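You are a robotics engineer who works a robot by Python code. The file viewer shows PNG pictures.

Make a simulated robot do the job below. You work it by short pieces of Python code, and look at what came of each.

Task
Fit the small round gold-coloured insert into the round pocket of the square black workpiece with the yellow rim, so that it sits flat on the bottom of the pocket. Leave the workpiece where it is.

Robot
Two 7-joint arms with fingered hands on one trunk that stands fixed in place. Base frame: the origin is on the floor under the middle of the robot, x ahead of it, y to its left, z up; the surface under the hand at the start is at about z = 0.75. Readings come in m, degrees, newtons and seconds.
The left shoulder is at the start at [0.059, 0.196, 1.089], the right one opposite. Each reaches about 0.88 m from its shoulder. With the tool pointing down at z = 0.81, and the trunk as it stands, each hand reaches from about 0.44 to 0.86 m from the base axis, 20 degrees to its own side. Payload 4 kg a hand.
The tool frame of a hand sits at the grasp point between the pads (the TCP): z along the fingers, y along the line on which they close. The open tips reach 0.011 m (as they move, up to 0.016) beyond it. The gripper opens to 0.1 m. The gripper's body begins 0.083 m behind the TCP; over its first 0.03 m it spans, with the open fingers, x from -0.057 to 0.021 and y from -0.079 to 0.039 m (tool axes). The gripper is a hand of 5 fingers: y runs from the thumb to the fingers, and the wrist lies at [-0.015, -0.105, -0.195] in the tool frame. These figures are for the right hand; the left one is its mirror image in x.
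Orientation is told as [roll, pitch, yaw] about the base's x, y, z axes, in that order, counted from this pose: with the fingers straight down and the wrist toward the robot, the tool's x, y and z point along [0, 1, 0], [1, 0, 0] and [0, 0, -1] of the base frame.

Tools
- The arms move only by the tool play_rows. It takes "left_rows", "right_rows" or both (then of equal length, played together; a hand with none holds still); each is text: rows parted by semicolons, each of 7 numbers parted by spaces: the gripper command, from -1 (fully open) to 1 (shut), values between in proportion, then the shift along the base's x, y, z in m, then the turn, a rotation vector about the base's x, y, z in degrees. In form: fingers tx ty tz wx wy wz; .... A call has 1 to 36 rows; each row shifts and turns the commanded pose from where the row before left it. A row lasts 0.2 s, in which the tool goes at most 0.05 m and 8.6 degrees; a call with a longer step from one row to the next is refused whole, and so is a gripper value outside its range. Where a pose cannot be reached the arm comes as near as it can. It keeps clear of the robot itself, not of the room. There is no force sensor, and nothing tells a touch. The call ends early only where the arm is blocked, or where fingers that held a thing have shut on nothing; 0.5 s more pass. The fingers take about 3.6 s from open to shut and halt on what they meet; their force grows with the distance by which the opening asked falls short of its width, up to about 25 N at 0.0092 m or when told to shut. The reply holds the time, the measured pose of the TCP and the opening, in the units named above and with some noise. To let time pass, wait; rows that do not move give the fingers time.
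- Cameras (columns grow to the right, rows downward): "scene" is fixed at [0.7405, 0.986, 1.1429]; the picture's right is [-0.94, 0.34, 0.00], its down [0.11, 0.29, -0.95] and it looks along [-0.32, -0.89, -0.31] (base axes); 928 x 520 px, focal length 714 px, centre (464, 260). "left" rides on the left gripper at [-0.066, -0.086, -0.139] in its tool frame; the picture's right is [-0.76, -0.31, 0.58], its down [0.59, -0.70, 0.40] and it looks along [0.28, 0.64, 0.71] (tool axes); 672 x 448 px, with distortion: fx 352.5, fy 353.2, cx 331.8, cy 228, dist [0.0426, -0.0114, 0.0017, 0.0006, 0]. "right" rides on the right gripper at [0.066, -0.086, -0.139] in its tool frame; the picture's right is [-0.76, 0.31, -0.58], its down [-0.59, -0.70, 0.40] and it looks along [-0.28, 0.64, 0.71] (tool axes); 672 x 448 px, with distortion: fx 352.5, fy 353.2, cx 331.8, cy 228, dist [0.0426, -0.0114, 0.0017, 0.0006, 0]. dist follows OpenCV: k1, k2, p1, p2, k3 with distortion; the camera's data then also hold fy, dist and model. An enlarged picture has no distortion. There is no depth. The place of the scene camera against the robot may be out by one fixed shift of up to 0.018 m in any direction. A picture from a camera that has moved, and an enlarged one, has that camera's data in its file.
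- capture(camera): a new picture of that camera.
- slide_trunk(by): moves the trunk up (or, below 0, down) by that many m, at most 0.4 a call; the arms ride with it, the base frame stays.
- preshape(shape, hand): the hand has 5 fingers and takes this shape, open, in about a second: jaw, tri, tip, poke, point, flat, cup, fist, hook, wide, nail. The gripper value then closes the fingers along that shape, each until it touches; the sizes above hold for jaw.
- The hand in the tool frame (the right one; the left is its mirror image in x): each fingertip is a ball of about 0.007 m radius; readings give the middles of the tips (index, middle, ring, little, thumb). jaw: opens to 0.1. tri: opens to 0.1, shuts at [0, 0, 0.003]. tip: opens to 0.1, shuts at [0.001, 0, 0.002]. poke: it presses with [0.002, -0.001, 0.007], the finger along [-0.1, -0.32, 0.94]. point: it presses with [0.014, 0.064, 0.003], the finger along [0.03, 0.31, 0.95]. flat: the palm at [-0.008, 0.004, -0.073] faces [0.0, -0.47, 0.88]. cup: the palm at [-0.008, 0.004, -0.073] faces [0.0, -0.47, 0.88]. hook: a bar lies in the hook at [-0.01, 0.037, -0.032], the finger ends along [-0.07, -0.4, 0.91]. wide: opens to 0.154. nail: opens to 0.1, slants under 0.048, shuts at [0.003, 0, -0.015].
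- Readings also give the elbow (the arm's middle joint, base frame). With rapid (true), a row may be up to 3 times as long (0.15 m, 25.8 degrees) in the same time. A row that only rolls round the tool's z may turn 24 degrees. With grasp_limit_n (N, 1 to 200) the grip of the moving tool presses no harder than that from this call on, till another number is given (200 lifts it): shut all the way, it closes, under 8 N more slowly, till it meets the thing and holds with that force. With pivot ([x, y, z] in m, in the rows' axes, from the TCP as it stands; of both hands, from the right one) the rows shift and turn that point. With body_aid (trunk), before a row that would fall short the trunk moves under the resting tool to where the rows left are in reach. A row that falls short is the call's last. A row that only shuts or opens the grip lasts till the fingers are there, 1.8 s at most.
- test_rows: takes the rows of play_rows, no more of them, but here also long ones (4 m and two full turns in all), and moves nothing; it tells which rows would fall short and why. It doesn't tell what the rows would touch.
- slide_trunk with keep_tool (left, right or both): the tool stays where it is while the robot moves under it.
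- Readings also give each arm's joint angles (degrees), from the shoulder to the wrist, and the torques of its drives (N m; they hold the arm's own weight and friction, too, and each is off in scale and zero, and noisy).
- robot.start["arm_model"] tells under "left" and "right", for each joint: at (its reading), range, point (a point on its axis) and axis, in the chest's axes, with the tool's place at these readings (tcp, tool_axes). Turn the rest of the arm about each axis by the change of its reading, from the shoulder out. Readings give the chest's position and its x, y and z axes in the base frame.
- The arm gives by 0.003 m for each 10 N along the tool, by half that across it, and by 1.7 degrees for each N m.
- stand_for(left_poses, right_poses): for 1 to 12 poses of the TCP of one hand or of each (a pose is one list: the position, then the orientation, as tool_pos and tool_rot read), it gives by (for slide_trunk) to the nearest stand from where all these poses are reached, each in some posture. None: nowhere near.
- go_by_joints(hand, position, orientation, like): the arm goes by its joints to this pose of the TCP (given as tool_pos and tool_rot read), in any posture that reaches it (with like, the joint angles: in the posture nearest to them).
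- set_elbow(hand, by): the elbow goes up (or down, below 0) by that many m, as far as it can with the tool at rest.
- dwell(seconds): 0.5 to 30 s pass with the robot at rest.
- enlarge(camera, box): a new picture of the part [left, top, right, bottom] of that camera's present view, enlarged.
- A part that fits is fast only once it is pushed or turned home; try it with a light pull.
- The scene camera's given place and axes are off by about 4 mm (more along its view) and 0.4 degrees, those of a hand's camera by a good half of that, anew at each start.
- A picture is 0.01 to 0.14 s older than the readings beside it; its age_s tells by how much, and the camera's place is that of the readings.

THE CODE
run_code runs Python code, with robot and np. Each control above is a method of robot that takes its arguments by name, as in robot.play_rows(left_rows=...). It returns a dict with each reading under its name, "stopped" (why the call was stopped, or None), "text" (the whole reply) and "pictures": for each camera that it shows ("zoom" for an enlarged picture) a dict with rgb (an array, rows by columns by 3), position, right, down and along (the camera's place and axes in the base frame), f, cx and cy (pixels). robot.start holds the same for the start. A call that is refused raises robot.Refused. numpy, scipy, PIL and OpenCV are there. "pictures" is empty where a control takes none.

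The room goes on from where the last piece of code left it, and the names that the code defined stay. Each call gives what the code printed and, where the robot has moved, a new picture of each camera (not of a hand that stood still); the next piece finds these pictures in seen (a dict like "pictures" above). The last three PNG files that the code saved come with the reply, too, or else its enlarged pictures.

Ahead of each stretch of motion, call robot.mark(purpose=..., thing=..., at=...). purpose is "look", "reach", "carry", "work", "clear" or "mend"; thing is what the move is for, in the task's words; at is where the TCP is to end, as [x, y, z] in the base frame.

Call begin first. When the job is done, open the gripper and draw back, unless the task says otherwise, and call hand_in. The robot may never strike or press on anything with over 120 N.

Request:
begin()

```text
The code runs in /workdir/runs/start0.
time: 0.0
left_tool_pos: [0.3542, 0.4391, 1.0365]
left_tool_rot: [0.0, 0.1, 0.0]
left_finger_gap: 0.0998
left_shape: jaw
left_fingertips: [[-0.0062, 0.0554, 0.0001], [0.0108, 0.0568, 0.0036], [0.0277, 0.0583, -0.0007], [0.0431, 0.0529, -0.0215], [0.001, -0.0572, 0.003]]
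left_joint angles: [-2.4, 68.8, 57.6, 126.9, 83.4, -105.4, 19.1]
left_joint torques: [6.77, 12.7, 7.82, 1.21, -0.42, 1.08, 0.06]
left_elbow: [0.0573, 0.5213, 0.988]
right_tool_pos: [0.5858, 0.0696, 1.0374]
right_tool_rot: [-0.1, 0.0, 0.0]
right_finger_gap: 0.0998
right_shape: jaw
right_fingertips: [[0.0057, 0.0546, -0.0001], [-0.0106, 0.0568, 0.0045], [-0.0283, 0.0567, 0.0001], [-0.0425, 0.0531, -0.0208], [-0.0003, -0.0578, 0.0034]]
right_joint angles: [117.6, 13.5, -91.4, 90.1, -106.5, 84.8, -102.4]
right_joint torques: [13.9, 3.0, 8.52, -0.51, -0.42, -0.05, 0.24]
right_elbow: [0.3794, -0.2479, 1.2063]
trunk travel left (down, up): [-0.288, 0.458]
chest position: [0.0406, 0.0, 1.0916]
chest axes: [[0.9913, 0.0, -0.1316], [0.0, 1.0, -0.0002], [0.1316, 0.0002, 0.9913]]
at 0 s; pictures: scene, right, left
```

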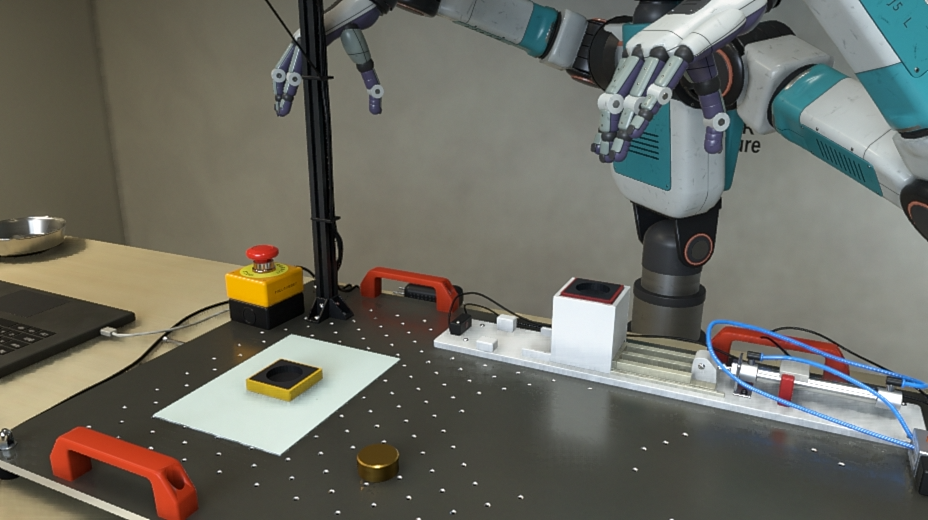

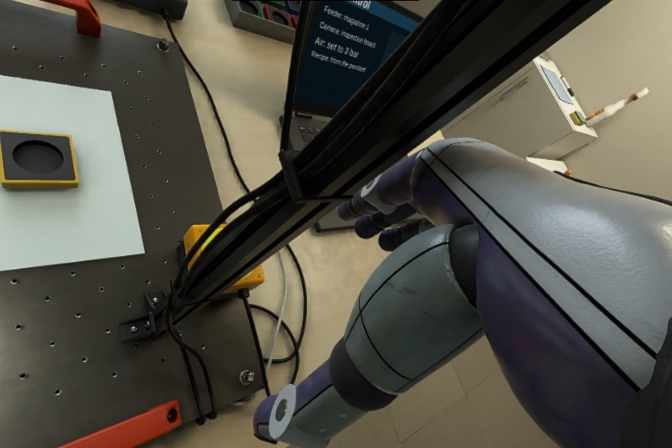

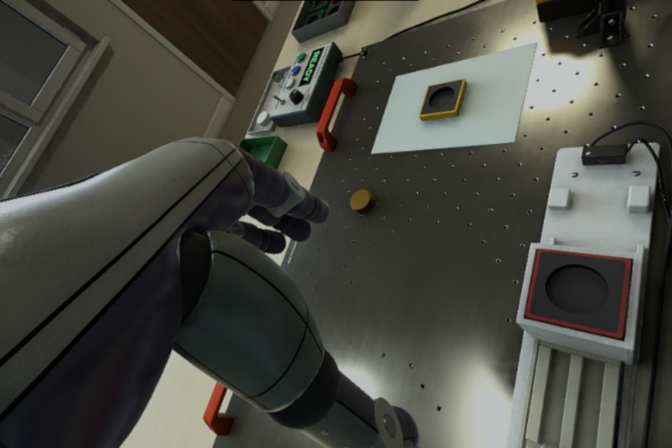

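```python
from PIL import Image
import cv2
print(robot.start.keys())
for k,v in robot.start['pictures'].items():
    print(k,{a:b for a,b in v.items() if a!='rgb'})
print(robot.start['arm_model'])
z1=robot.enlarge(camera='scene',box=[225,335,345,425])
z2=robot.enlarge(camera='scene',box=[330,425,430,500])
z3=robot.enlarge(camera='right',box=[0,110,120,210])
for z in (z1,z2,z3):
    print(z['text'])
    print({a:(b if a!='rgb' else b.shape) for a,b in z['pictures']['zoom'].items()})
```

```text
dict_keys(['stopped', 'text', 'time', 'left_tool_pos', 'left_tool_rot', 'left_finger_gap', 'left_shape', 'left_fingertips', 'left_joint angles', 'left_joint torques', 'left_elbow', 'right_tool_pos', 'right_tool_rot', 'right_finger_gap', 'right_shape', 'right_fingertips', 'right_joint angles', 'right_joint torques', 'right_elbow', 'trunk travel left (down, up)', 'chest position', 'chest axes', 'pictures', 'arm_model'])
scene {'position': array([0.7405, 0.986 , 1.1429]), 'right': array([-0.9405,  0.3399,  0.    ]), 'down': array([ 0.1053,  0.2912, -0.9508]), 'along': array([-0.3232, -0.8942, -0.3097]), 'f': 714.3, 'cx': 464.0, 'cy': 260.0, 'age_s': 0.041}
right {'position': array([0.4989, 0.1346, 1.1765]), 'right': array([ 0.3074, -0.7569,  0.5767]), 'down': array([-0.7038, -0.5888, -0.3976]), 'along': array([ 0.6405, -0.2837, -0.7137]), 'f': 352.5, 'cx': 331.8, 'cy': 228.0, 'fy': 353.2, 'dist': array([ 0.0426, -0.0114,  0.0017,  0.0006,  0.    ]), 'model': 'radial', 'age_s': 0.041}
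left {'position': array([0.2676, 0.3725, 1.1761]), 'right': array([-0.308 , -0.7563, -0.5771]), 'down': array([-0.7026,  0.5898, -0.3982]), 'along': array([ 0.6415,  0.2829, -0.713 ]), 'f': 352.5, 'cx': 331.8, 'cy': 228.0, 'fy': 353.2, 'dist': array([ 0.0426, -0.0114,  0.0017,  0.0006,  0.    ]), 'model': 'radial', 'age_s': 0.053}
{'left': {'at': [-2.36, 68.77, 57.6, 126.92, 83.43, -105.41, 19.07], 'range': [[-66.0, 170.0], [-23.0, 147.0], [-147.0, 147.0], [2.0, 144.0], [-164.0, 164.0], [-115.0, 115.0], [-172.0, 172.0]], 'point': [[0.0195, 0.125, 0.0003], [0.0195, 0.196, 0.0003], [0.018, 0.292, -0.037], [0.0317, 0.5252, -0.1006], [0.0886, 0.5215, -0.0114], [0.1883, 0.4535, 0.167], [0.2269, 0.4535, 0.1279]], 'axis': [[0.0, -1.0, -0.0002], [0.9992, 0.0, -0.0408], [0.0148, -0.9322, 0.3617], [0.8232, -0.1939, -0.5336], [-0.4626, 0.3156, -0.8285], [-0.2328, -0.9449, -0.23], [-0.7018, -0.0005, 0.7124]], 'slides': [False, False, False, False, False, False, False], 'tcp': [0.3182, 0.4386, -0.0124], 'tool_axes': [[0.0001, 1.0, 0.0008], [0.9913, -0.0002, 0.1317], [0.1317, 0.0008, -0.9913]]}, 'right': {'at': [117.6, 13.5, -91.41, 90.1, -106.54, 84.79, -102.42], 'range': [[-66.0, 170.0], [-23.0, 147.0], [-147.0, 147.0], [2.0, 144.0], [-164.0, 164.0], [-115.0, 115.0], [-172.0, 172.0]], 'point': [[0.0195, -0.1254, 0.0002], [0.0195, -0.1964, 0.0002], [0.1082, -0.2204, 0.0466], [0.3219, -0.247, 0.1575], [0.3701, -0.1554, 0.18], [0.4167, 0.0541, 0.1984], [0.4553, 0.054, 0.1592]], 'axis': [[0.0, -1.0, -0.0002], [0.4636, 0.0002, -0.8861], [0.8616, -0.2336, 0.4507], [-0.4583, 0.0238, 0.8885], [0.2167, 0.9725, 0.0857], [-0.6958, 0.2155, -0.6851], [0.7016, -0.0002, -0.7126]], 'slides': [False, False, False, False, False, False, False], 'tcp': [0.5467, 0.069, 0.019], 'tool_axes': [[0.0005, 1.0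, 0.0002], [0.9913, -0.0005, 0.1315], [0.1315, 0.0002, -0.9913]]}}
5.78 times; it has an f, cx and cy of its own
{'position': array([0.7405, 0.986 , 1.1429]), 'right': array([-0.9405,  0.3399,  0.    ]), 'down': array([ 0.1053,  0.2912, -0.9508]), 'along': array([-0.3232, -0.8942, -0.3097]), 'f': 4127.3, 'cx': 1498.2, 'cy': -433.3, 'age_s': 0.041, 'rgb': (520, 928, 3)}
6.93 times; it has an f, cx and cy of its own
{'position': array([0.7405, 0.986 , 1.1429]), 'right': array([-0.9405,  0.3399,  0.    ]), 'down': array([ 0.1053,  0.2912, -0.9508]), 'along': array([-0.3232, -0.8942, -0.3097]), 'f': 4952.8, 'cx': 1046.4, 'cy': -1144.0, 'age_s': 0.041, 'rgb': (520, 928, 3)}
4.56 times; it has an f, cx and cy of its own
{'position': array([0.4989, 0.1346, 1.1765]), 'right': array([ 0.3074, -0.7569,  0.5767]), 'down': array([-0.7038, -0.5888, -0.3976]), 'along': array([ 0.6405, -0.2837, -0.7137]), 'f': 1606.2, 'cx': 1533.4, 'cy': 529.7, 'age_s': 0.041, 'rgb': (448, 672, 3)}
at 0 s; pictures: 002_zoom.png, 003_zoom.png, 004_zoom.png
```

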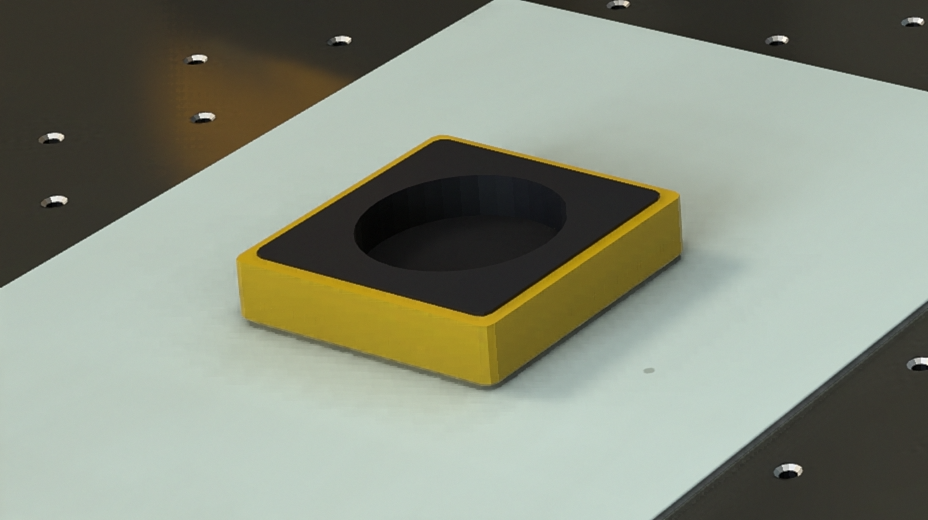

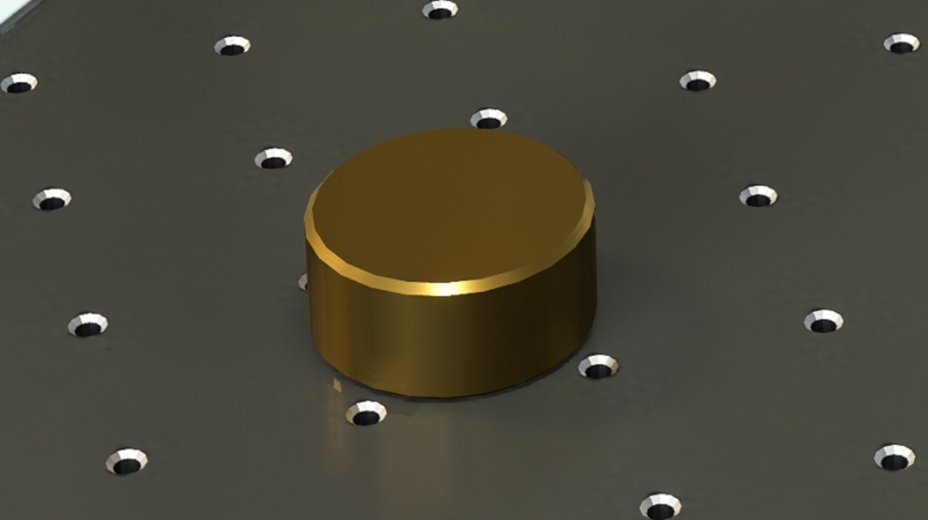

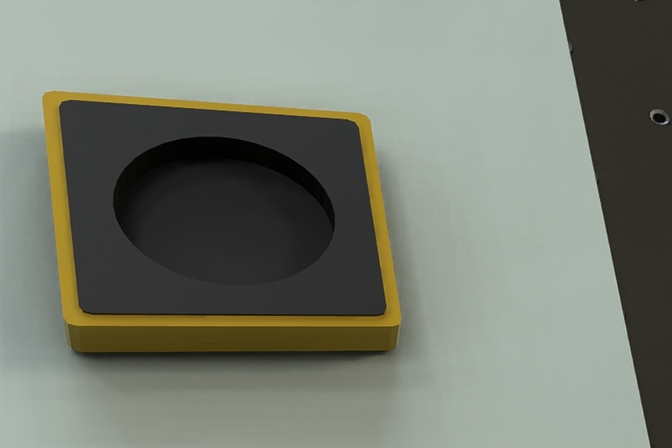

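```python
z4=robot.enlarge(camera='left',box=[395,65,495,135])
z5=robot.enlarge(camera='left',box=[312,167,412,237])
Z={}
for n,z in zip(['sw','si','rw','lw','li'],(z1,z2,z3,z4,z5)):
    Z[n]=z['pictures']['zoom']
    print(n,{a:(b if a!='rgb' else b.shape) for a,b in Z[n].items()})
```

```text
sw {'position': array([0.7405, 0.986 , 1.1429]), 'right': array([-0.9405,  0.3399,  0.    ]), 'down': array([ 0.1053,  0.2912, -0.9508]), 'along': array([-0.3232, -0.8942, -0.3097]), 'f': 4127.3, 'cx': 1498.2, 'cy': -433.3, 'age_s': 0.041, 'rgb': (520, 928, 3)}
si {'position': array([0.7405, 0.986 , 1.1429]), 'right': array([-0.9405,  0.3399,  0.    ]), 'down': array([ 0.1053,  0.2912, -0.9508]), 'along': array([-0.3232, -0.8942, -0.3097]), 'f': 4952.8, 'cx': 1046.4, 'cy': -1144.0, 'age_s': 0.041, 'rgb': (520, 928, 3)}
rw {'position': array([0.4989, 0.1346, 1.1765]), 'right': array([ 0.3074, -0.7569,  0.5767]), 'down': array([-0.7038, -0.5888, -0.3976]), 'along': array([ 0.6405, -0.2837, -0.7137]), 'f': 1606.2, 'cx': 1533.4, 'cy': 529.7, 'age_s': 0.041, 'rgb': (448, 672, 3)}
lw {'position': array([0.2676, 0.3725, 1.1761]), 'right': array([-0.308 , -0.7563, -0.5771]), 'down': array([-0.7026,  0.5898, -0.3982]), 'along': array([ 0.6415,  0.2829, -0.713 ]), 'f': 2273.2, 'cx': -386.7, 'cy': 1041.1, 'age_s': 0.053, 'rgb': (448, 672, 3)}
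li {'position': array([0.2676, 0.3725, 1.1761]), 'right': array([-0.308 , -0.7563, -0.5771]), 'down': array([-0.7026,  0.5898, -0.3982]), 'along': array([ 0.6415,  0.2829, -0.713 ]), 'f': 2262.8, 'cx': 142.8, 'cy': 390.3, 'age_s': 0.053, 'rgb': (448, 672, 3)}
at 0 s; pictures: 005_zoom.png, 006_zoom.png
```

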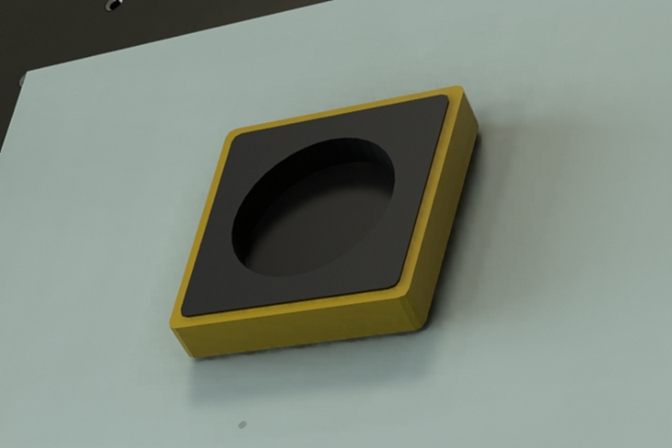

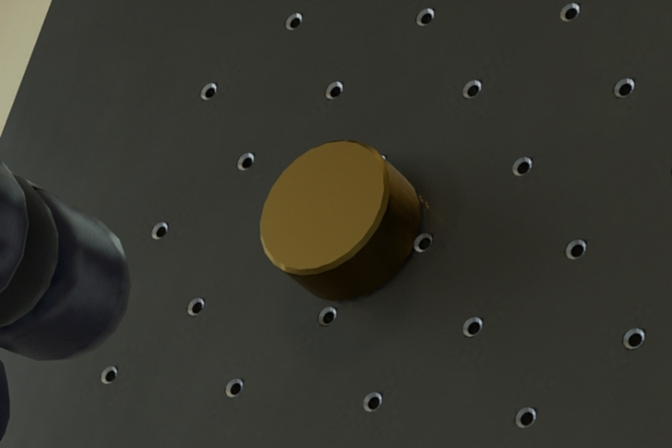

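```python
from scipy.optimize import least_squares
from scipy.spatial.transform import Rotation as Rot
def ray(c,u,v):
    if 'dist' in c and c['dist'] is not None:
        K=np.array([[c['f'],0,c['cx']],[0,c.get('fy',c['f']),c['cy']],[0,0,1]])
        x,y=cv2.undistortPoints(np.array([[[u,v]]],float),K,np.array(c['dist']))[0,0]
    else:
        x=(u-c['cx'])/c['f']; y=(v-c['cy'])/c.get('fy',c['f'])
    d=np.array(c['right'])*x+np.array(c['down'])*y+np.array(c['along'])
    return np.array(c['position']),d/np.linalg.norm(d)
def proj(c,P):
    P=np.atleast_2d(P)-np.array(c['position'])
    X=P@np.array(c['right']);Y=P@np.array(c['down']);Zc=P@np.array(c['along'])
    x=X/Zc;y=Y/Zc
    if 'dist' in c and c['dist'] is not None:
        k1,k2,p1,p2,k3=c['dist'];r2=x*x+y*y
        s=1+k1*r2+k2*r2*r2+k3*r2**3
        x,y=x*s+2*p1*x*y+p2*(r2+2*x*x),y*s+p1*(r2+2*y*y)+2*p2*x*y
    return np.stack([c['cx']+c['f']*x,c['cy']+c.get('fy',c['f'])*y],1)
def tri(obs):
    A=np.zeros((3,3));b=np.zeros(3);rs=[ray(*o) for o in obs]
    for o,d in rs:
        M=np.eye(3)-np.outer(d,d);A+=M;b+=M@o
    P=np.linalg.solve(A,b)
    return P,[np.linalg.norm(np.cross(P-o,d)) for o,d in rs]
def onz(c,u,v,z):
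    o,d=ray(c,u,v);return o+d*(z-o[2])/d[2]
np.set_printoptions(precision=4,suppress=True,linewidth=150)
print('pocket',tri([(Z['sw'],460.5,223),(Z['rw'],224,210.5),(Z['lw'],313.5,207)]))
print('pocket r,l',tri([(Z['rw'],224,210.5),(Z['lw'],313.5,207)]))
print('pocket s,l',tri([(Z['sw'],460.5,223),(Z['lw'],313.5,207)]))
print('pocket s,r',tri([(Z['sw'],460.5,223),(Z['rw'],224,210.5)]))
print('insert top',tri([(Z['si'],450,205),(Z['li'],323,205)]))
print('speck',tri([(Z['sw'],649,370.5),(Z['lw'],242,425)]))
S=robot.start['pictures']
print('paper corner',tri([(S['scene'],399,358),(S['left'],515,142)]))
print('paper corner',tri([(S['scene'],281,455),(S['left'],371.5,153)]))
print('paper corner',tri([(S['scene'],291,334),(S['left'],537,43),(S['right'],144,253)]))
print('paper corner',tri([(S['scene'],153,415),(S['left'],396,76),(S['right'],110,91)]))
print('pole base',tri([(S['scene'],328,312),(S['left'],608,25),(S['right'],165,320)]))
```

```text
pocket (array([0.6838, 0.2877, 0.7952]), [np.float64(0.005013837392571283), np.float64(0.0030695062732029083), np.float64(0.0032825066486147545)])
pocket r,l (array([0.6798, 0.2883, 0.7962]), [np.float64(0.0015967550872576827), np.float64(0.001596755087257757)])
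pocket s,l (array([0.6858, 0.285 , 0.7935]), [np.float64(0.0035759865116738675), np.float64(0.0035759865116738905)])
pocket s,r (array([0.6848, 0.2889, 0.797 ]), [np.float64(0.003676499845104554), np.float64(0.003676499845104703)])
insert top (array([0.6272, 0.4633, 0.7929]), [np.float64(0.0031929260507475516), np.float64(0.0031929260507474635)])
speck (array([0.6588, 0.3261, 0.78  ]), [np.float64(0.0034516303907423424), np.float64(0.003451630390742475)])
paper corner (array([0.5551, 0.2627, 0.78  ]), [np.float64(0.003965774487578081), np.float64(0.003965774487577911)])
paper corner (array([0.7046, 0.4132, 0.7787]), [np.float64(0.0028657976535955533), np.float64(0.0028657976535957446)])
paper corner (array([0.662 , 0.1599, 0.7829]), [np.float64(0.005696454246514524), np.float64(0.004331444196050746), np.float64(0.0030530844502162737)])
paper corner (array([0.8116, 0.3088, 0.7821]), [np.float64(0.005675249077522602), np.float64(0.0027611791428496612), np.float64(0.00392727012309456)])
pole base (array([0.6112, 0.1056, 0.7838]), [np.float64(0.003223470628994186), np.float64(0.004525405764812454), np.float64(0.0018309607384046434)])
at 0 s; pictures: none, as the robot has not moved
```

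```python
from scipy.ndimage import map_coordinates, gaussian_filter
def circ(C,r,n=360,nrm=None):
    t=np.linspace(0,2*np.pi,n,endpoint=False)
    P=np.stack([r*np.cos(t),r*np.sin(t),0*t],1)
    if nrm is not None: P=Rot.from_rotvec(nrm).apply(P)
    return P+np.array(C)
def cdist(c,pts,C,r,nrm=None):
    q=proj(c,circ(C,r,720,nrm)); pts=np.array(pts,float)
    d=np.linalg.norm(pts[:,None]-q[None],axis=2); i=d.argmin(1)
    tg=q[(i+1)%720]-q[i-1]; tg/=np.linalg.norm(tg,axis=1)[:,None]
    e=pts-q[i]
    return e[:,0]*tg[:,1]-e[:,1]*tg[:,0]
def show(c,name,curves=(),pts=(),gam=1.0,sc=1,crop=None):
    im=(255*(c['rgb']/255.)**gam).astype(np.uint8)
    x0=y0=0
    if crop: x0,y0=crop[:2]; im=im[crop[1]:crop[3],crop[0]:crop[2]]
    im=cv2.resize(im,None,fx=sc,fy=sc,interpolation=cv2.INTER_CUBIC)
    cols=[(255,0,0),(0,255,0),(0,160,255),(255,0,255),(255,255,0),(0,255,255)]
    for k,P in enumerate(curves):
        for q in (proj(c,P)-[x0,y0])*sc:
            if abs(q).max()<1e4: cv2.circle(im,(int(q[0]),int(q[1])),0,cols[k%6],-1)
    for q in pts: cv2.drawMarker(im,(int((q[0]-x0)*sc),int((q[1]-y0)*sc)),(0,255,255),cv2.MARKER_CROSS,5)
    Image.fromarray(im).save(name)
# pocket rim
rim={'sw':[(354.5,234),(567,211),(484,175),(436,271),(400,190),(520,255),(380,263),(545,186)],
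     'rw':[(113,203),(335.5,219),(211,136),(238,285),(140,157),(300,168),(150,257),(310,265)],
     'lw':[(232,237),(395,177),(349,137.5),(276,276),(270,170),(360,240)]}
for k in rim:
    f=least_squares(lambda p:cdist(Z[k],rim[k],[p[0],p[1],0.795],p[2]),[*onz(Z[k],*np.mean(rim[k],0),0.795)[:2],0.018],x_scale=1e-3,diff_step=1e-4)
    print(k,f.x,np.abs(f.fun).max())
    show(Z[k],k+'.png',[circ([f.x[0],f.x[1],0.795],f.x[2]),circ([f.x[0],f.x[1],0.786],f.x[2])],gam=0.5,sc=1.5)
top=[(304.5,217),(595.5,205),(445,296),(350,280),(545,271)]
bot=[(440,397),(350,381),(545,372),(500,390)]
for k,tp,bt in (('si',top,bot),('li',[(260,230),(300,275),(360,249),(388,200),(388,170),(272,262)],[(345,300),(385,285),(412,250)])):
    f=least_squares(lambda p:np.r_[cdist(Z[k],tp,[p[0],p[1],0.794],p[2]),cdist(Z[k],bt,[p[0],p[1],p[3]],p[2])],[0.626,0.463,0.0175,0.779],x_scale=1e-3,diff_step=1e-4)
    print(k,f.x,np.abs(f.fun).max())
print(robot.stand_for(left_poses=[[0.625,0.463,0.79,0,0,0],[0.682,0.288,0.80,0,0,0],[0.625,0.463,0.87,0,0,0]])['text'])
print(robot.test_rows(left_rows="-0.2 0.27 0.024 -0.16 0 0 0; -0.2 0 0 -0.083 0 0 0; 1 0 0 0.05 0 0 0; 1 0.057 -0.175 0 0 0 0; 1 0 0 -0.045 0 0 0")['text'])
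```

```text
sw [0.6875 0.281  0.019 ] 0.9554990862680695
rw [0.6823 0.2897 0.0184] 2.0650695492458566
lw [0.6798 0.2874 0.0186] 0.7760055919409595
si [0.6296 0.4623 0.0179 0.7797] 1.8565024187847645
li [0.622  0.4642 0.0176 0.7794] 1.2245453903034864
by: -0.1
every row is in reach
left fingertips at the last pose, as now bent (base frame): [[0.736, 0.282, 0.799], [0.738, 0.299, 0.795], [0.739, 0.316, 0.799], [0.734, 0.331, 0.82], [0.623, 0.288, 0.796]]
at 0 s; pictures: scene, sw.png, rw.png, lw.png
```

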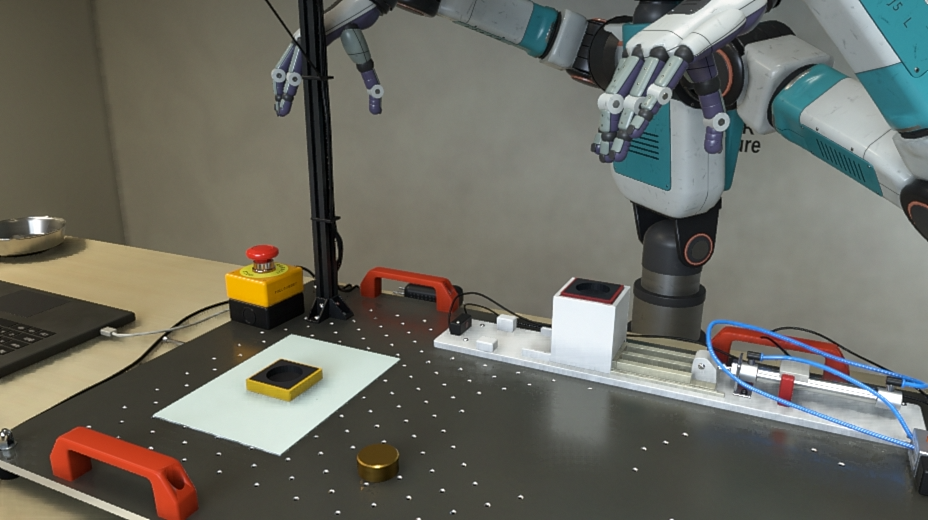

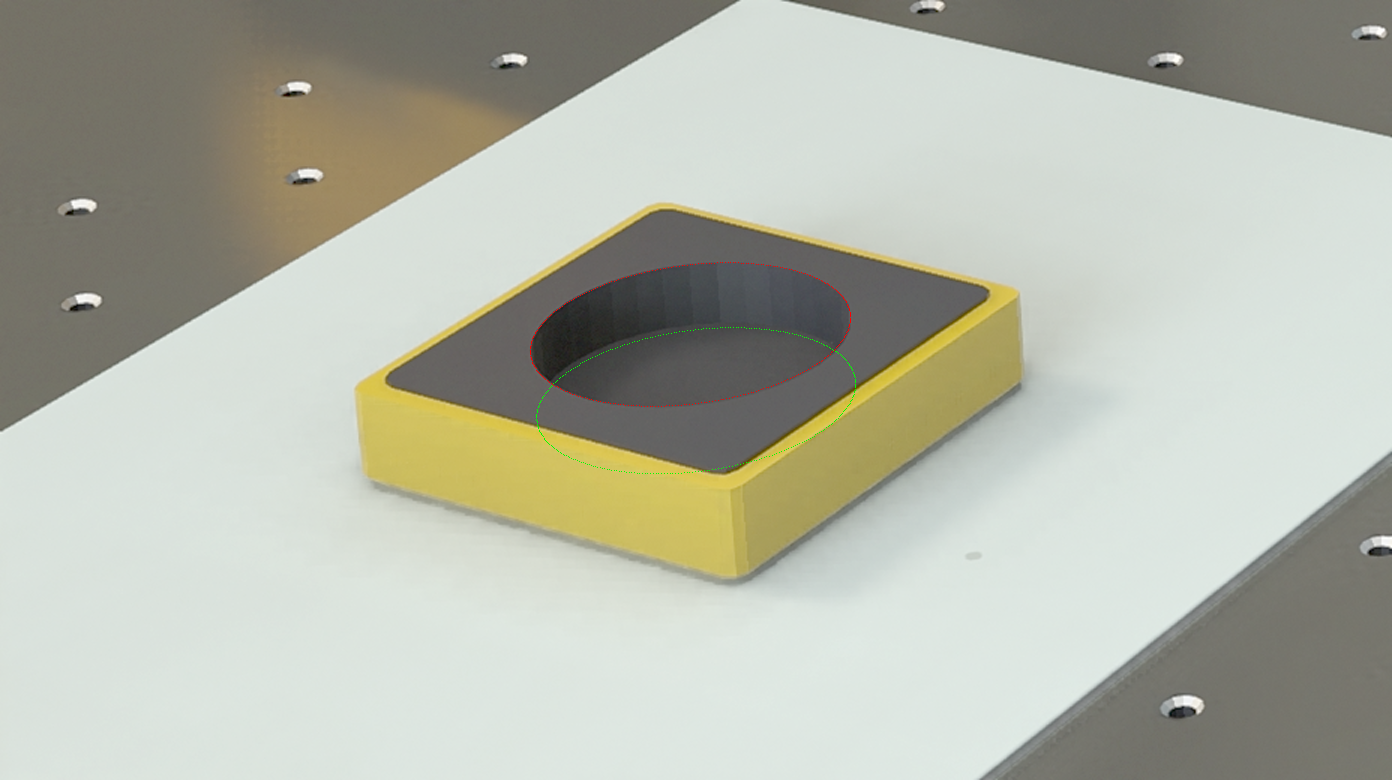

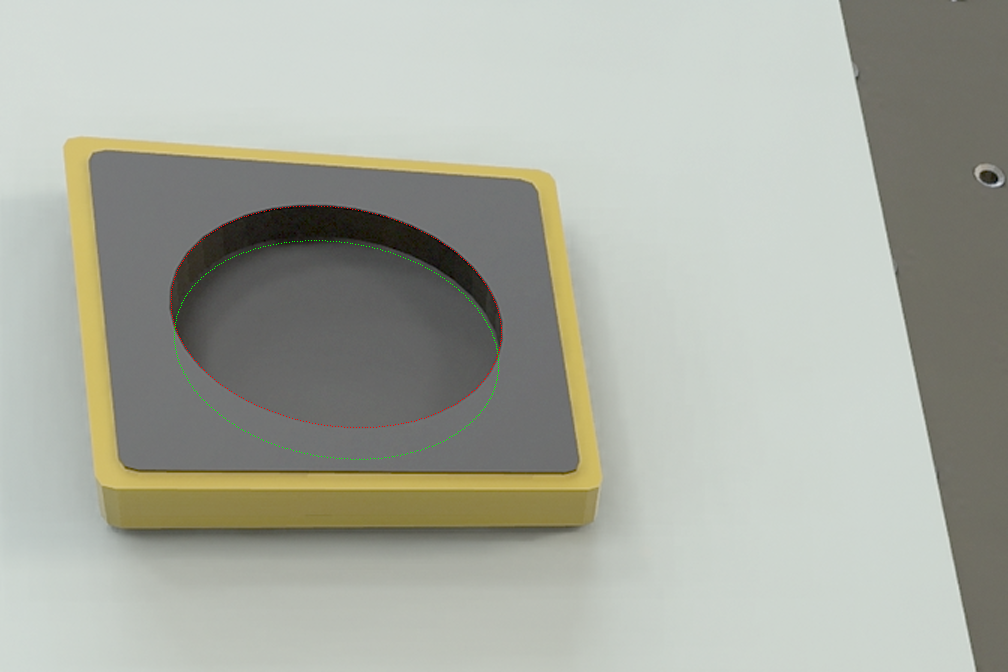

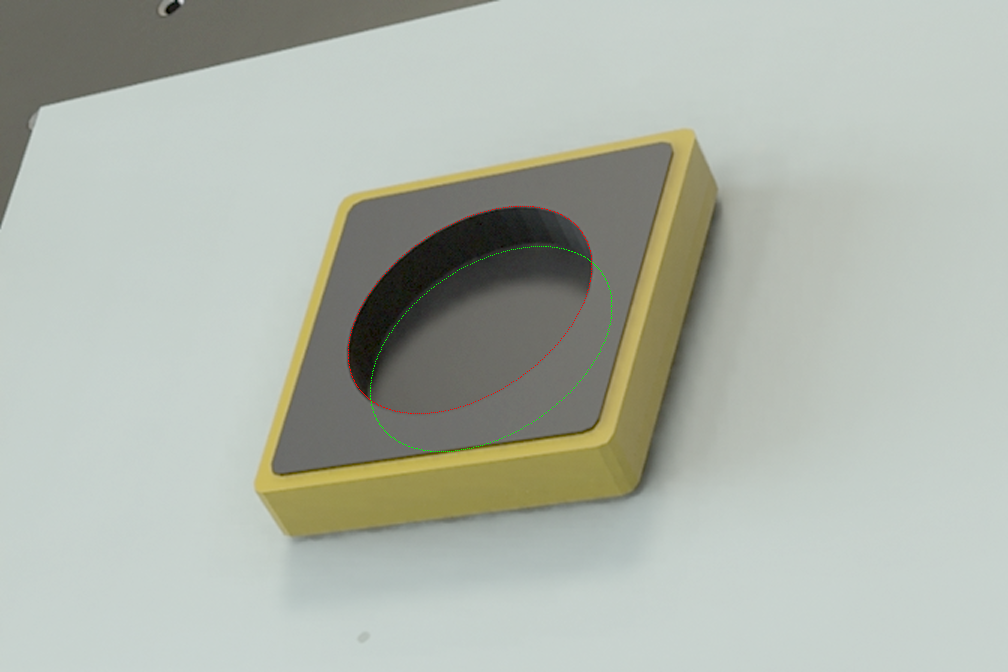

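```python
print('magazine top',tri([(S['scene'],593,290),(S['left'],577,289)]))
print('tube top at z=.84',onz(S['scene'],720,322,0.84),onz(S['scene'],720,322,0.86), 'feeder end',onz(S['scene'],900,445,0.785))
am=robot.start['arm_model']['left']
CP=np.array(robot.start['chest position']);CA=np.array(robot.start['chest axes']).T
def fk(q):
    Rm=np.eye(3);t=np.zeros(3);pts=[]
    for i in range(7):
        p=np.array(am['point'][i]);a=np.array(am['axis'][i])
        pts.append(CP+CA@(Rm@p+t))
        Ri=Rot.from_rotvec(a*np.radians(q[i]-am['at'][i])).as_matrix()
        t=Rm@(p-Ri@p)+t;Rm=Rm@Ri
    return CP+CA@(Rm@np.array(am['tcp'])+t),CA@Rm@np.array(am['tool_axes']).T,pts
R0=np.array([[0,1,0],[1,0,0],[0,0,-1.]]).T
def Rtool(rpy): return Rot.from_euler('xyz',rpy,degrees=True).as_matrix()@R0
def ik(q,P,Rm):
    q=np.array(q,float)
    def err(q):
        p,r,_=fk(q);return np.r_[P-p,0.3*Rot.from_matrix(Rm@r.T).as_rotvec()]
    for it in range(6):
        e=err(q);J=np.stack([(e-err(q+np.eye(7)[i]*0.01))/0.01 for i in range(7)],1)
        q+=np.linalg.pinv(J)@e
    return q
for yaw in (0,15):
    q=np.array(am['at']);p=np.array(robot.start['left_tool_pos']);y0=0
    for W in ([0.623,0.461,0.87],[0.623,0.461,0.793],[0.68,0.286,0.80]):
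        for s in np.linspace(0,1,12): q=ik(q,p+(np.array(W)-p)*s,Rtool([0,0,y0+(yaw-y0)*s]))
        p=np.array(W);y0=yaw;print(yaw,W,q.round(0),'elbow',fk(q)[2][3],'wrist',fk(q)[2][5])
```

```text
magazine top (array([0.3518, 0.3362, 0.8652]), [np.float64(0.0015631441925829615), np.float64(0.001563144192583061)])
tube top at z=.84 [0.2377 0.409  0.84  ] [0.2709 0.4471 0.86  ] feeder end [0.1804 0.5925 0.785 ]
0 [0.623, 0.461, 0.87] [-45. 120.  28.  82. 104. -30.  14.] elbow [0.2215 0.4864 1.1804] wrist [0.5179 0.476  1.0649]
0 [0.623, 0.461, 0.793] [-56. 122.  28.  80. 103. -20.  16.] elbow [0.2459 0.4789 1.1532] wrist [0.5179 0.476  0.9879]
0 [0.68, 0.286, 0.8] [-56. 148.  23.  83.  82. -17.  64.] elbow [0.3387 0.367  1.1978] wrist [0.5749 0.3011 0.995 ]
15 [0.623, 0.461, 0.87] [-43. 122.  26.  86.  85. -34.  47.] elbow [0.2272 0.4793 1.1916] wrist [0.5176 0.4483 1.0649]
15 [0.623, 0.461, 0.793] [-54. 124.  26.  84.  76. -25.  57.] elbow [0.2531 0.4715 1.1634] wrist [0.5176 0.4483 0.988 ]
15 [0.68, 0.286, 0.8] [-60. 144.  35.  85.  69. -35.  82.] elbow [0.336  0.3839 1.1742] wrist [0.5746 0.2734 0.995 ]
at 0 s; pictures: none, as the robot has not moved
```

```python
def rows_from(path,g,p0):
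    out=[];p=np.array(p0,float)
    gs=np.broadcast_to(g,(len(path),))
    for q,gg in zip(path,gs):
        d=np.array(q)-p;p=np.array(q)
        out.append("%.3f %.5f %.5f %.5f 0 0 0"%(gg,*d))
    return "; ".join(out)
def bez(ctrl,n):
    from math import comb
    ctrl=np.array(ctrl,float);m=len(ctrl)-1
    t=np.linspace(0,1,400)[:,None]
    C=sum(comb(m,i)*t**i*(1-t)**(m-i)*ctrl[i] for i in range(m+1))
    L=np.r_[0,np.cumsum(np.linalg.norm(np.diff(C,axis=0),axis=1))]
    u=np.linspace(0,1,n+1)[1:];s=(3*u**2-2*u**3)*L[-1]
    return np.stack([np.interp(s,L,C[:,k]) for k in range(3)],1)
robot.mark(purpose='reach',thing='gold-coloured insert',at=[0.623,0.461,0.789])
r=robot.preshape(shape='tri',hand='left')
print(r['left_fingertips'],r['left_tool_pos'])
p0=np.array(r['left_tool_pos'])
cmd=np.array([0.618,0.461,0.850])
path=bez([p0,[0.585,0.459,0.99],cmd],13)
r=robot.play_rows(left_rows=rows_from(path,np.linspace(-0.9,-0.15,13),p0))
print(r['text'])
```

```text
[[-0.0077, 0.055, -0.0001], [0.0092, 0.0567, 0.0034], [0.024, -0.0161, -0.0349], [0.0346, -0.0145, -0.0427], [0.001, -0.0572, 0.003]] [0.3542, 0.4391, 1.0365]
time: 4.5
left_tool_pos: [0.6198, 0.4613, 0.8489]
left_tool_rot: [0.0, 0.1, 0.0]
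left_finger_gap: 0.0587
left_shape: tri
left_fingertips: [[-0.0091, 0.0363, 0.0042], [0.0084, 0.0356, 0.0043], [0.0239, -0.0173, -0.0402], [0.034, -0.0167, -0.0484], [0.0005, -0.0375, 0.0025]]
left_joint angles: [-48.4, 118.2, 31.5, 82.8, 100.1, -29.4, 15.8]
left_joint torques: [20.57, 6.91, 10.1, -1.82, -0.26, 1.01, 0.0]
left_elbow: [0.221, 0.4914, 1.1668]
right_tool_pos: [0.5857, 0.0696, 1.0376]
right_tool_rot: [-0.1, 0.1, 0.0]
right_finger_gap: 0.0998
right_shape: jaw
right_fingertips: [[0.0057, 0.0546, -0.0001], [-0.0106, 0.0568, 0.0045], [-0.0283, 0.0567, 0.0001], [-0.0425, 0.0531, -0.0208], [-0.0003, -0.0578, 0.0034]]
right_joint angles: [117.6, 13.5, -91.4, 90.1, -106.5, 84.8, -102.4]
right_joint torques: [14.05, 2.52, 8.34, -0.76, -0.39, -0.06, 0.24]
right_elbow: [0.3794, -0.2479, 1.2063]
left joints allow a turn about the tool's z of: [0.0, 0.0]
trunk travel left (down, up): [-0.288, 0.458]
chest position: [0.0406, 0.0, 1.0919]
chest axes: [[0.9913, 0.0001, -0.1314], [-0.0001, 1.0, -0.0002], [0.1314, 0.0002, 0.9913]]
at 4 s; pictures: scene, left
```

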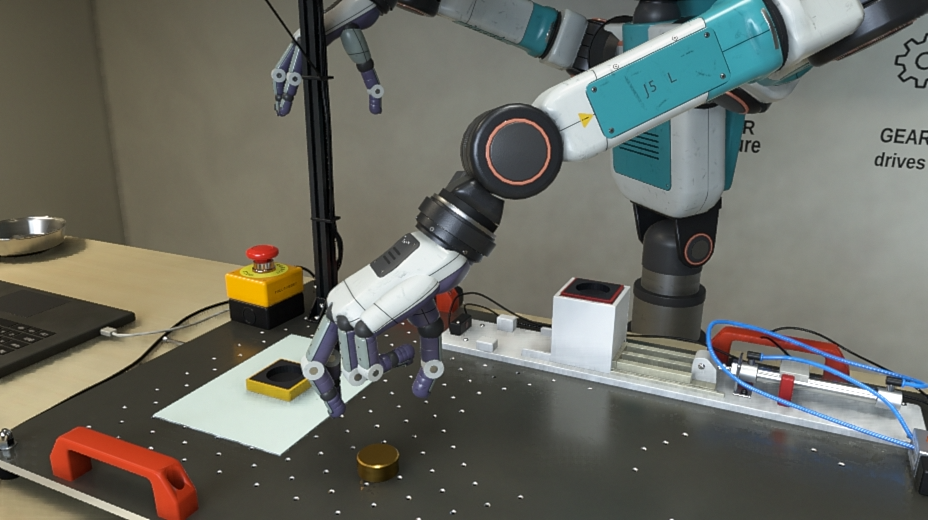

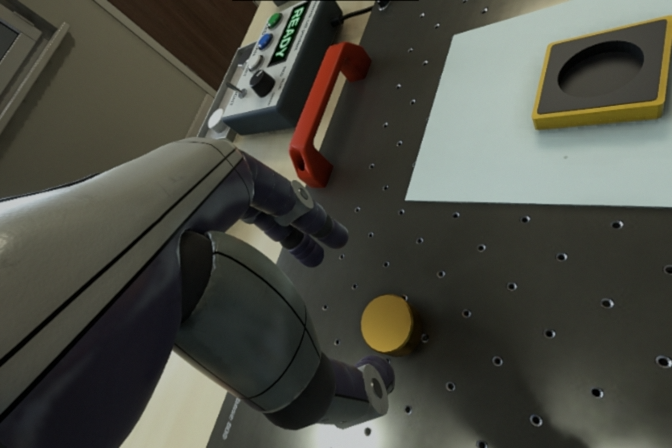

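```python
r1=r
L1=robot.capture(camera='left'); print(L1['text']); L1=L1['pictures']['left']
def zoom(cam,box,name=None):
    z=robot.enlarge(camera=cam,box=box)['pictures']['zoom']
    if name: Z[name]=z
    return z
zoom('left',[300,200,480,410],'l1i');zoom('left',[510,15,672,170],'l1w');zoom('scene',[290,350,470,495],'s1')
for n in ('l1i','l1w','s1'): print(n,{a:b for a,b in Z[n].items() if a!='rgb'})
```

```text
taken
l1i {'position': array([0.5329, 0.3951, 0.988 ]), 'right': array([-0.3077, -0.7562, -0.5775]), 'down': array([-0.7029,  0.5898, -0.3977]), 'along': array([ 0.6412,  0.2835, -0.713 ]), 'f': 761.8, 'cx': 211.4, 'cy': 60.3, 'age_s': 0.025}
l1w {'position': array([0.5329, 0.3951, 0.988 ]), 'right': array([-0.3077, -0.7562, -0.5775]), 'down': array([-0.7029,  0.5898, -0.3977]), 'along': array([ 0.6412,  0.2835, -0.713 ]), 'f': 1039.0, 'cx': -320.0, 'cy': 615.1, 'age_s': 0.025}
s1 {'position': array([0.7405, 0.986 , 1.1429]), 'right': array([-0.9405,  0.3399,  0.    ]), 'down': array([ 0.1053,  0.2912, -0.9508]), 'along': array([-0.3232, -0.8942, -0.3097]), 'f': 2561.8, 'cx': 765.2, 'cy': -322.8, 'age_s': 0.046}
at 4 s; pictures: 014_zoom.png, 015_zoom.png, 016_zoom.png
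```

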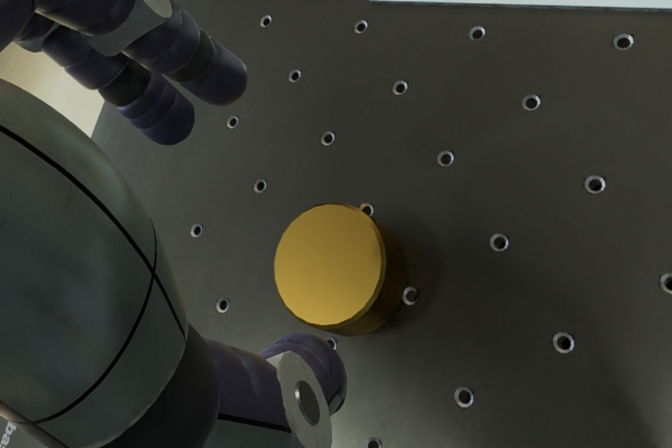

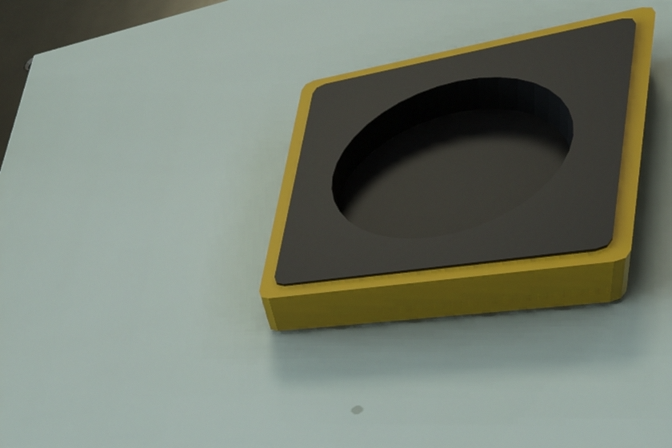

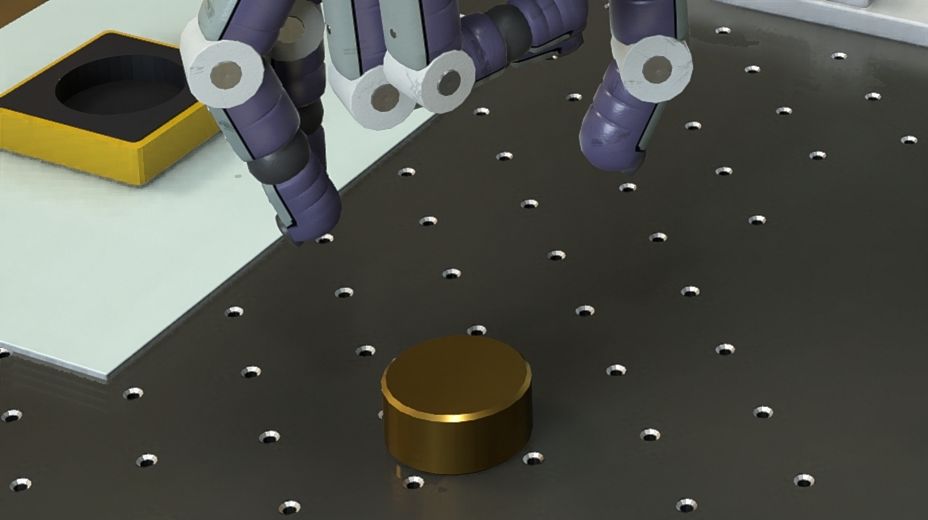

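```python
H={'l1i':[(265,21),(361,26),(477,33),(623,41),(294,76),(400,87),(531,102),(232,122),(328,138),(446,158),(595,184),(260,186),(499,242),(196,230),(223,305),(563,342),(464,397)],
's1':[(722,30),(839,56),(752,69),(873,97),(784,111),(693,126),(574,97),(482,111),(909,140),(818,156),(724,171),(628,188),(530,204),(428,221),(504,156),(406,172),(757,220),(658,237),(556,255),(451,273),(344,293),(234,312),(690,291),(585,311),(365,351),(251,372),(133,394),(725,349),(616,370),(270,437),(147,461),(20,485),(763,412),(650,435),(533,458),(413,483),(289,508),(804,481),(686,505)],
'li':[(294,21),(425,17),(570,12),(209,91),(334,90),(472,89),(624,88),(246,161),(522,166),(160,231),(576,249),(196,306),(328,316),(472,326),(634,338),(109,375),(234,388),(373,402),(526,417)],
'sw':[(339,41),(196,60),(203,118),(51,138),(54,202),(777,41),(912,22),(788,471)],
'si':[(232,46),(19,83),(273,158),(52,199),(88,324),(127,461),(366,413),(599,367),(824,321),(758,196),(698,81),(901,43),(894,458),(489,119)],
'rw':[(659.5,117)]}
for k in H:
    print(k);print(np.array([onz(Z[k],*p,0.779)[:2] for p in H[k]]).T)
def tips(r):
    return np.array(r['left_tool_pos'])+np.array(r['left_fingertips'])@Rtool(r['left_tool_rot']).T
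T=tips(r1);print(T);print(proj(Z['l1i'],T));print(proj(Z['s1'],T))
zoom('left',[285,205,375,280],'l1f');zoom('left',[345,285,435,400],'l1t');zoom('right',[0,260,200,420],'r1')
```

```text
l1i
[[0.7199 0.6912 0.6627 0.6344 0.6911 0.6627 0.6342 0.6911 0.6626 0.6342 0.6057 0.6625 0.6057 0.6628 0.6339 0.5773 0.5771]
 [0.4521 0.4231 0.3948 0.3663 0.4521 0.4232 0.3948 0.4805 0.4517 0.4231 0.3948 0.4803 0.4234 0.5089 0.5086 0.4234 0.4519]]
s1
[[0.4987 0.47   0.4988 0.4704 0.4991 0.5279 0.5562 0.5848 0.4707 0.4994 0.5281 0.557  0.5855 0.6145 0.5855 0.6144 0.5284 0.5571 0.5859 0.6148 0.6436
  0.6724 0.5575 0.5862 0.6439 0.6726 0.7015 0.5577 0.5865 0.6727 0.7017 0.7307 0.5579 0.5867 0.6155 0.6444 0.6732 0.5583 0.5871]
 [0.2759 0.3061 0.3052 0.3355 0.3347 0.3344 0.3045 0.3038 0.3643 0.3642 0.3633 0.3633 0.3626 0.362  0.3331 0.3328 0.3926 0.3919 0.3915 0.3908 0.391
  0.3904 0.4211 0.421  0.42   0.4196 0.4193 0.4502 0.4498 0.4488 0.4485 0.4479 0.4793 0.479  0.4784 0.4783 0.4779 0.5086 0.5079]]
li
[[0.693  0.6645 0.636  0.693  0.6646 0.636  0.6075 0.6645 0.6076 0.6643 0.5791 0.6361 0.6074 0.5793 0.5506 0.6359 0.6075 0.5789 0.5506]
 [0.4512 0.4229 0.3943 0.4797 0.4513 0.4229 0.3945 0.4797 0.4229 0.5082 0.4229 0.5082 0.4797 0.4514 0.4228 0.5367 0.5084 0.4798 0.4513]]
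sw
[[0.6997 0.7286 0.7288 0.7579 0.7581 0.613  0.5843 0.6434]
 [0.1555 0.1551 0.1844 0.1836 0.2134 0.1868 0.1869 0.3616]]
si
[[0.6436 0.6724 0.6438 0.6726 0.6728 0.6731 0.6443 0.6154 0.5867 0.5865 0.5862 0.5575 0.5871 0.615 ]
 [0.3909 0.3903 0.4198 0.4195 0.4485 0.4777 0.4781 0.4787 0.479  0.4499 0.4209 0.4212 0.5082 0.4204]]
rw
[[0.7799]
 [0.2546]]
[[0.6561 0.4522 0.8446]
 [0.6554 0.4697 0.8445]
 [0.6026 0.4852 0.8891]
 [0.6032 0.4953 0.8973]
 [0.5823 0.4618 0.8465]]
[[217.9875  76.1271]
 [168.9534 116.7016]
 [ 35.5879 295.7554]
 [-36.9893 312.6577]
 [292.352  366.5752]]
[[327.2589 188.9713]
 [344.7707 225.0514]
 [583.4967  40.2905]
 [592.7526  25.99  ]
 [642.1334 148.5521]]
at 4 s; pictures: 017_zoom.png, 018_zoom.png, 019_zoom.png
```

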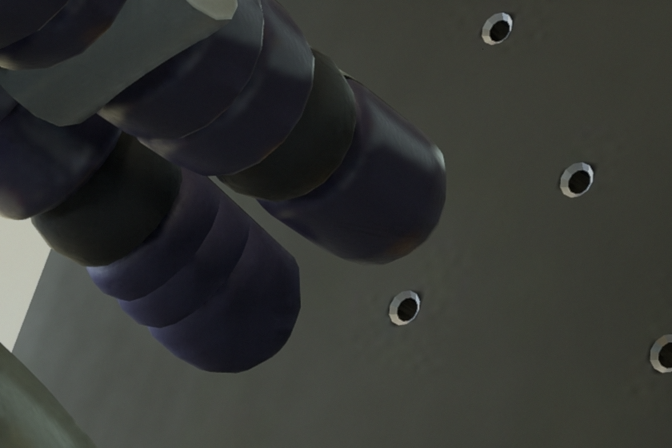

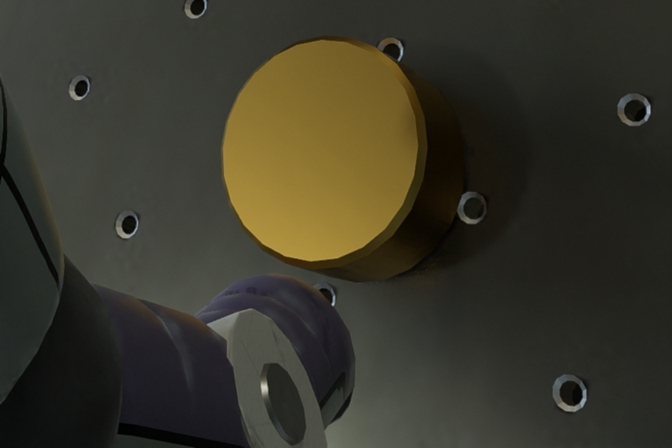

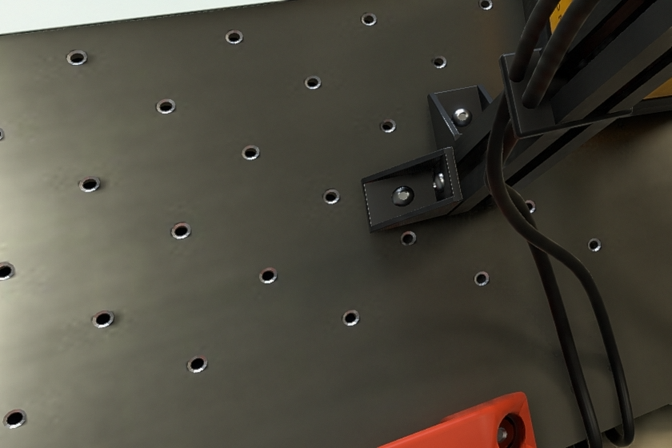

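```python
H['r1']=[(77,58),(234,37),(368,19),(166,106),(312,83),(439,62),(90,184.5),(251,152),(388,126),(181,230),(331,197),(268,275),(104,319),(197,364),(351,317),(482,278),(595,244),(15,418)]
H['l1f']=[(497,28.5),(576.5,180),(404,307.5)]
H['l1t']=[(79.5,87),(127,224),(634,109),(570,392.5),(472,207)]
CAMOF=lambda k:{'s':0,'l':1,'r':2}[k[0]]
OFF={0:(0.010,-0.004),1:(0.001,0),2:(0.003,0.002)}
GI={}
def index_holes():
    for k in H:
        P=np.array([onz(Z[k],*p,0.779)[:2] for p in H[k]])-OFF[CAMOF(k)]
        GI[k]=np.round((P-[0.6342,0.4517])/0.0285)
index_holes()
def corr(c,d):
    c=dict(c);Rm=Rot.from_rotvec(d[3:6]).as_matrix()
    c['position']=np.array(c['position'])+d[:3]
    for a in ('right','down','along'): c[a]=Rm@np.array(c[a])
    return c
TIPOBS=[('l1i',T[0],(215,74)),('l1i',T[1],(165,116)),('l1i',T[4],(301,375)),('s1',T[1],(311,210)),('s1',T[4],(610,141))]
POSE={'li':0,'lw':0,'l1i':1,'l1f':1,'l1t':1,'l1w':1}
def cc(k,x):
    i=CAMOF(k);d=x[5+6*i:11+6*i].copy()
    if k in POSE: d=d+x[23+6*POSE[k]:29+6*POSE[k]]
    return corr(Z[k],d)
def res(x):
    out=[]
    Rg=Rot.from_rotvec([0,0,x[3]]).as_matrix()
    for k in H:
        P=np.c_[GI[k]*x[4],np.zeros(len(GI[k]))]@Rg.T+x[:3]
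        out.append(((proj(cc(k,x),P)-np.array(H[k])-0.5)/0.7).ravel())
    for k,P,uv in TIPOBS:
        c=cc(k,x);dep=(P-c['position'])@c['along']
        out.append((proj(c,P)[0]-uv)*dep/c['f']/0.0012)
    out.append(x[5:8]/0.010);out.append(x[8:11]/0.007)
    for i in (1,2): out.append(x[5+6*i:8+6*i]/0.002);out.append(x[8+6*i:11+6*i]/0.004)
    e=x[23:].reshape(-1,6);out.append((e[:,:3]/0.0002).ravel());out.append((e[:,3:]/0.0006).ravel())
    return np.concatenate(out)
x0=np.r_[0.6342,0.4517,0.779,0,0.0285,np.zeros(18+12)]
f=least_squares(res,x0,x_scale=1e-3);X=f.x
sd=np.sqrt(np.diag(np.linalg.inv(f.jac.T@f.jac)))
print('grid',X[:5],sd[:5]);print(X[5:].reshape(-1,6));print('rms',np.sqrt(np.mean(f.fun**2)),np.abs(f.fun).max())
rim['l1w']=[(332,185),(573.5,125),(497,77),(400,100),(350,143),(550,90),(350,222),(560,170)]
def fitrim(keys):
    return least_squares(lambda p:np.concatenate([cdist(cc(k,X),np.array(rim[k])+0.5,p[:3],p[3]) for k in keys]),[0.68,0.287,0.795,0.0186],x_scale=1e-3,diff_step=1e-4)
fr=fitrim(rim);print('rim',fr.x,np.abs(fr.fun).max())
ins={'si':(top,bot),'li':([(260,230),(300,275),(360,249),(388,200),(388,170),(272,262)],[(345,300),(385,285),(412,250)]),'l1t':([(221,155),(328,36),(426,150),(320,269.5),(400,228),(245,232),(250,78),(400,68)],[(380,281),(420,262)])}
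fi=least_squares(lambda p:np.concatenate([np.r_[cdist(cc(k,X),np.array(a)+0.5,p[:3],p[3]),cdist(cc(k,X),np.array(b)+0.5,[p[0],p[1],p[4]],p[3])] for k,(a,b) in ins.items()]),[0.622,0.463,0.794,0.0176,0.78],x_scale=1e-3,diff_step=1e-4)
print('insert',fi.x,np.abs(fi.fun).max())
```

```text
grid [0.636  0.4529 0.7774 0.0007 0.0283] [0.0006 0.0006 0.0007 0.0015 0.    ]
[[-0.0116 -0.0079 -0.0058  0.0059  0.0056  0.0072]
 [ 0.0027  0.0012 -0.0029  0.0012  0.0013  0.0008]
 [-0.0023 -0.0012  0.0002  0.0019  0.0019  0.001 ]
 [-0.0001  0.     -0.0001  0.0001  0.0003  0.0002]
 [ 0.0001 -0.      0.     -0.0001 -0.0003 -0.0002]]
rms 0.5586829425052763 1.5106602775870215
rim [0.68   0.2901 0.7928 0.0186] 2.4393614931710124
insert [0.6218 0.4657 0.7923 0.0175 0.7783] 2.0331924915224153
at 4 s; pictures: none, as the robot has not moved
```

```python
def rows2(path,g,p0,rot=(0,0,0)):
    out=[];p=np.array(p0,float);n=len(path)
    gs=np.broadcast_to(g,(n,))
    for q,gg in zip(path,gs):
        d=np.array(q)-p;p=np.array(q)
        out.append("%.3f %.5f %.5f %.5f %.3f %.3f %.3f"%(gg,*d,*(np.array(rot)/n)))
    return "; ".join(out)
def brief(r):
    for k in ('stopped','time','left_tool_pos','left_tool_rot','left_finger_gap','left_fingertips','left_joint angles','left_joint torques','left_elbow','right_tool_pos','chest position'): print(k,r.get(k))
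    print(tips(r)[[0,1,4]])
p0=np.array(r1['left_tool_pos'])
robot.mark(purpose='reach',thing='gold-coloured insert',at=[0.622,0.466,0.793])
path=bez([p0,[0.6218,0.4657,0.83],[0.6218,0.4657,0.7932]],6)
r2=robot.play_rows(left_rows=rows2(path,-0.02,p0,(0,-1.6,0)))
brief(r2)
zoom('scene',[310,400,450,500],'s2');zoom('left',[270,220,430,380],'l2');
```

```text
stopped None
time 6.0
left_tool_pos [0.6196, 0.4652, 0.7952]
left_tool_rot [-0.1, -1.4, -0.1]
left_finger_gap 0.0508
left_fingertips [[-0.0092, 0.0328, 0.0038], [0.0098, 0.0336, 0.0039], [0.0239, -0.0173, -0.0402], [0.0322, -0.0154, -0.0488], [-0.0002, -0.0329, 0.0031]]
left_joint angles [-55.9, 119.2, 30.7, 80.9, 98.0, -20.4, 18.0]
left_joint torques [20.9, 5.75, 9.29, -1.39, -0.31, 1.16, 0.14]
left_elbow [0.232, 0.4888, 1.1484]
right_tool_pos [0.5858, 0.0695, 1.0376]
chest position [0.0406, 0.0, 1.0919]
[[0.6525 0.4559 0.7922]
 [0.6533 0.4749 0.7921]
 [0.5868 0.4651 0.7913]]
at 6 s; pictures: scene, left, 021_zoom.png, 022_zoom.png
```

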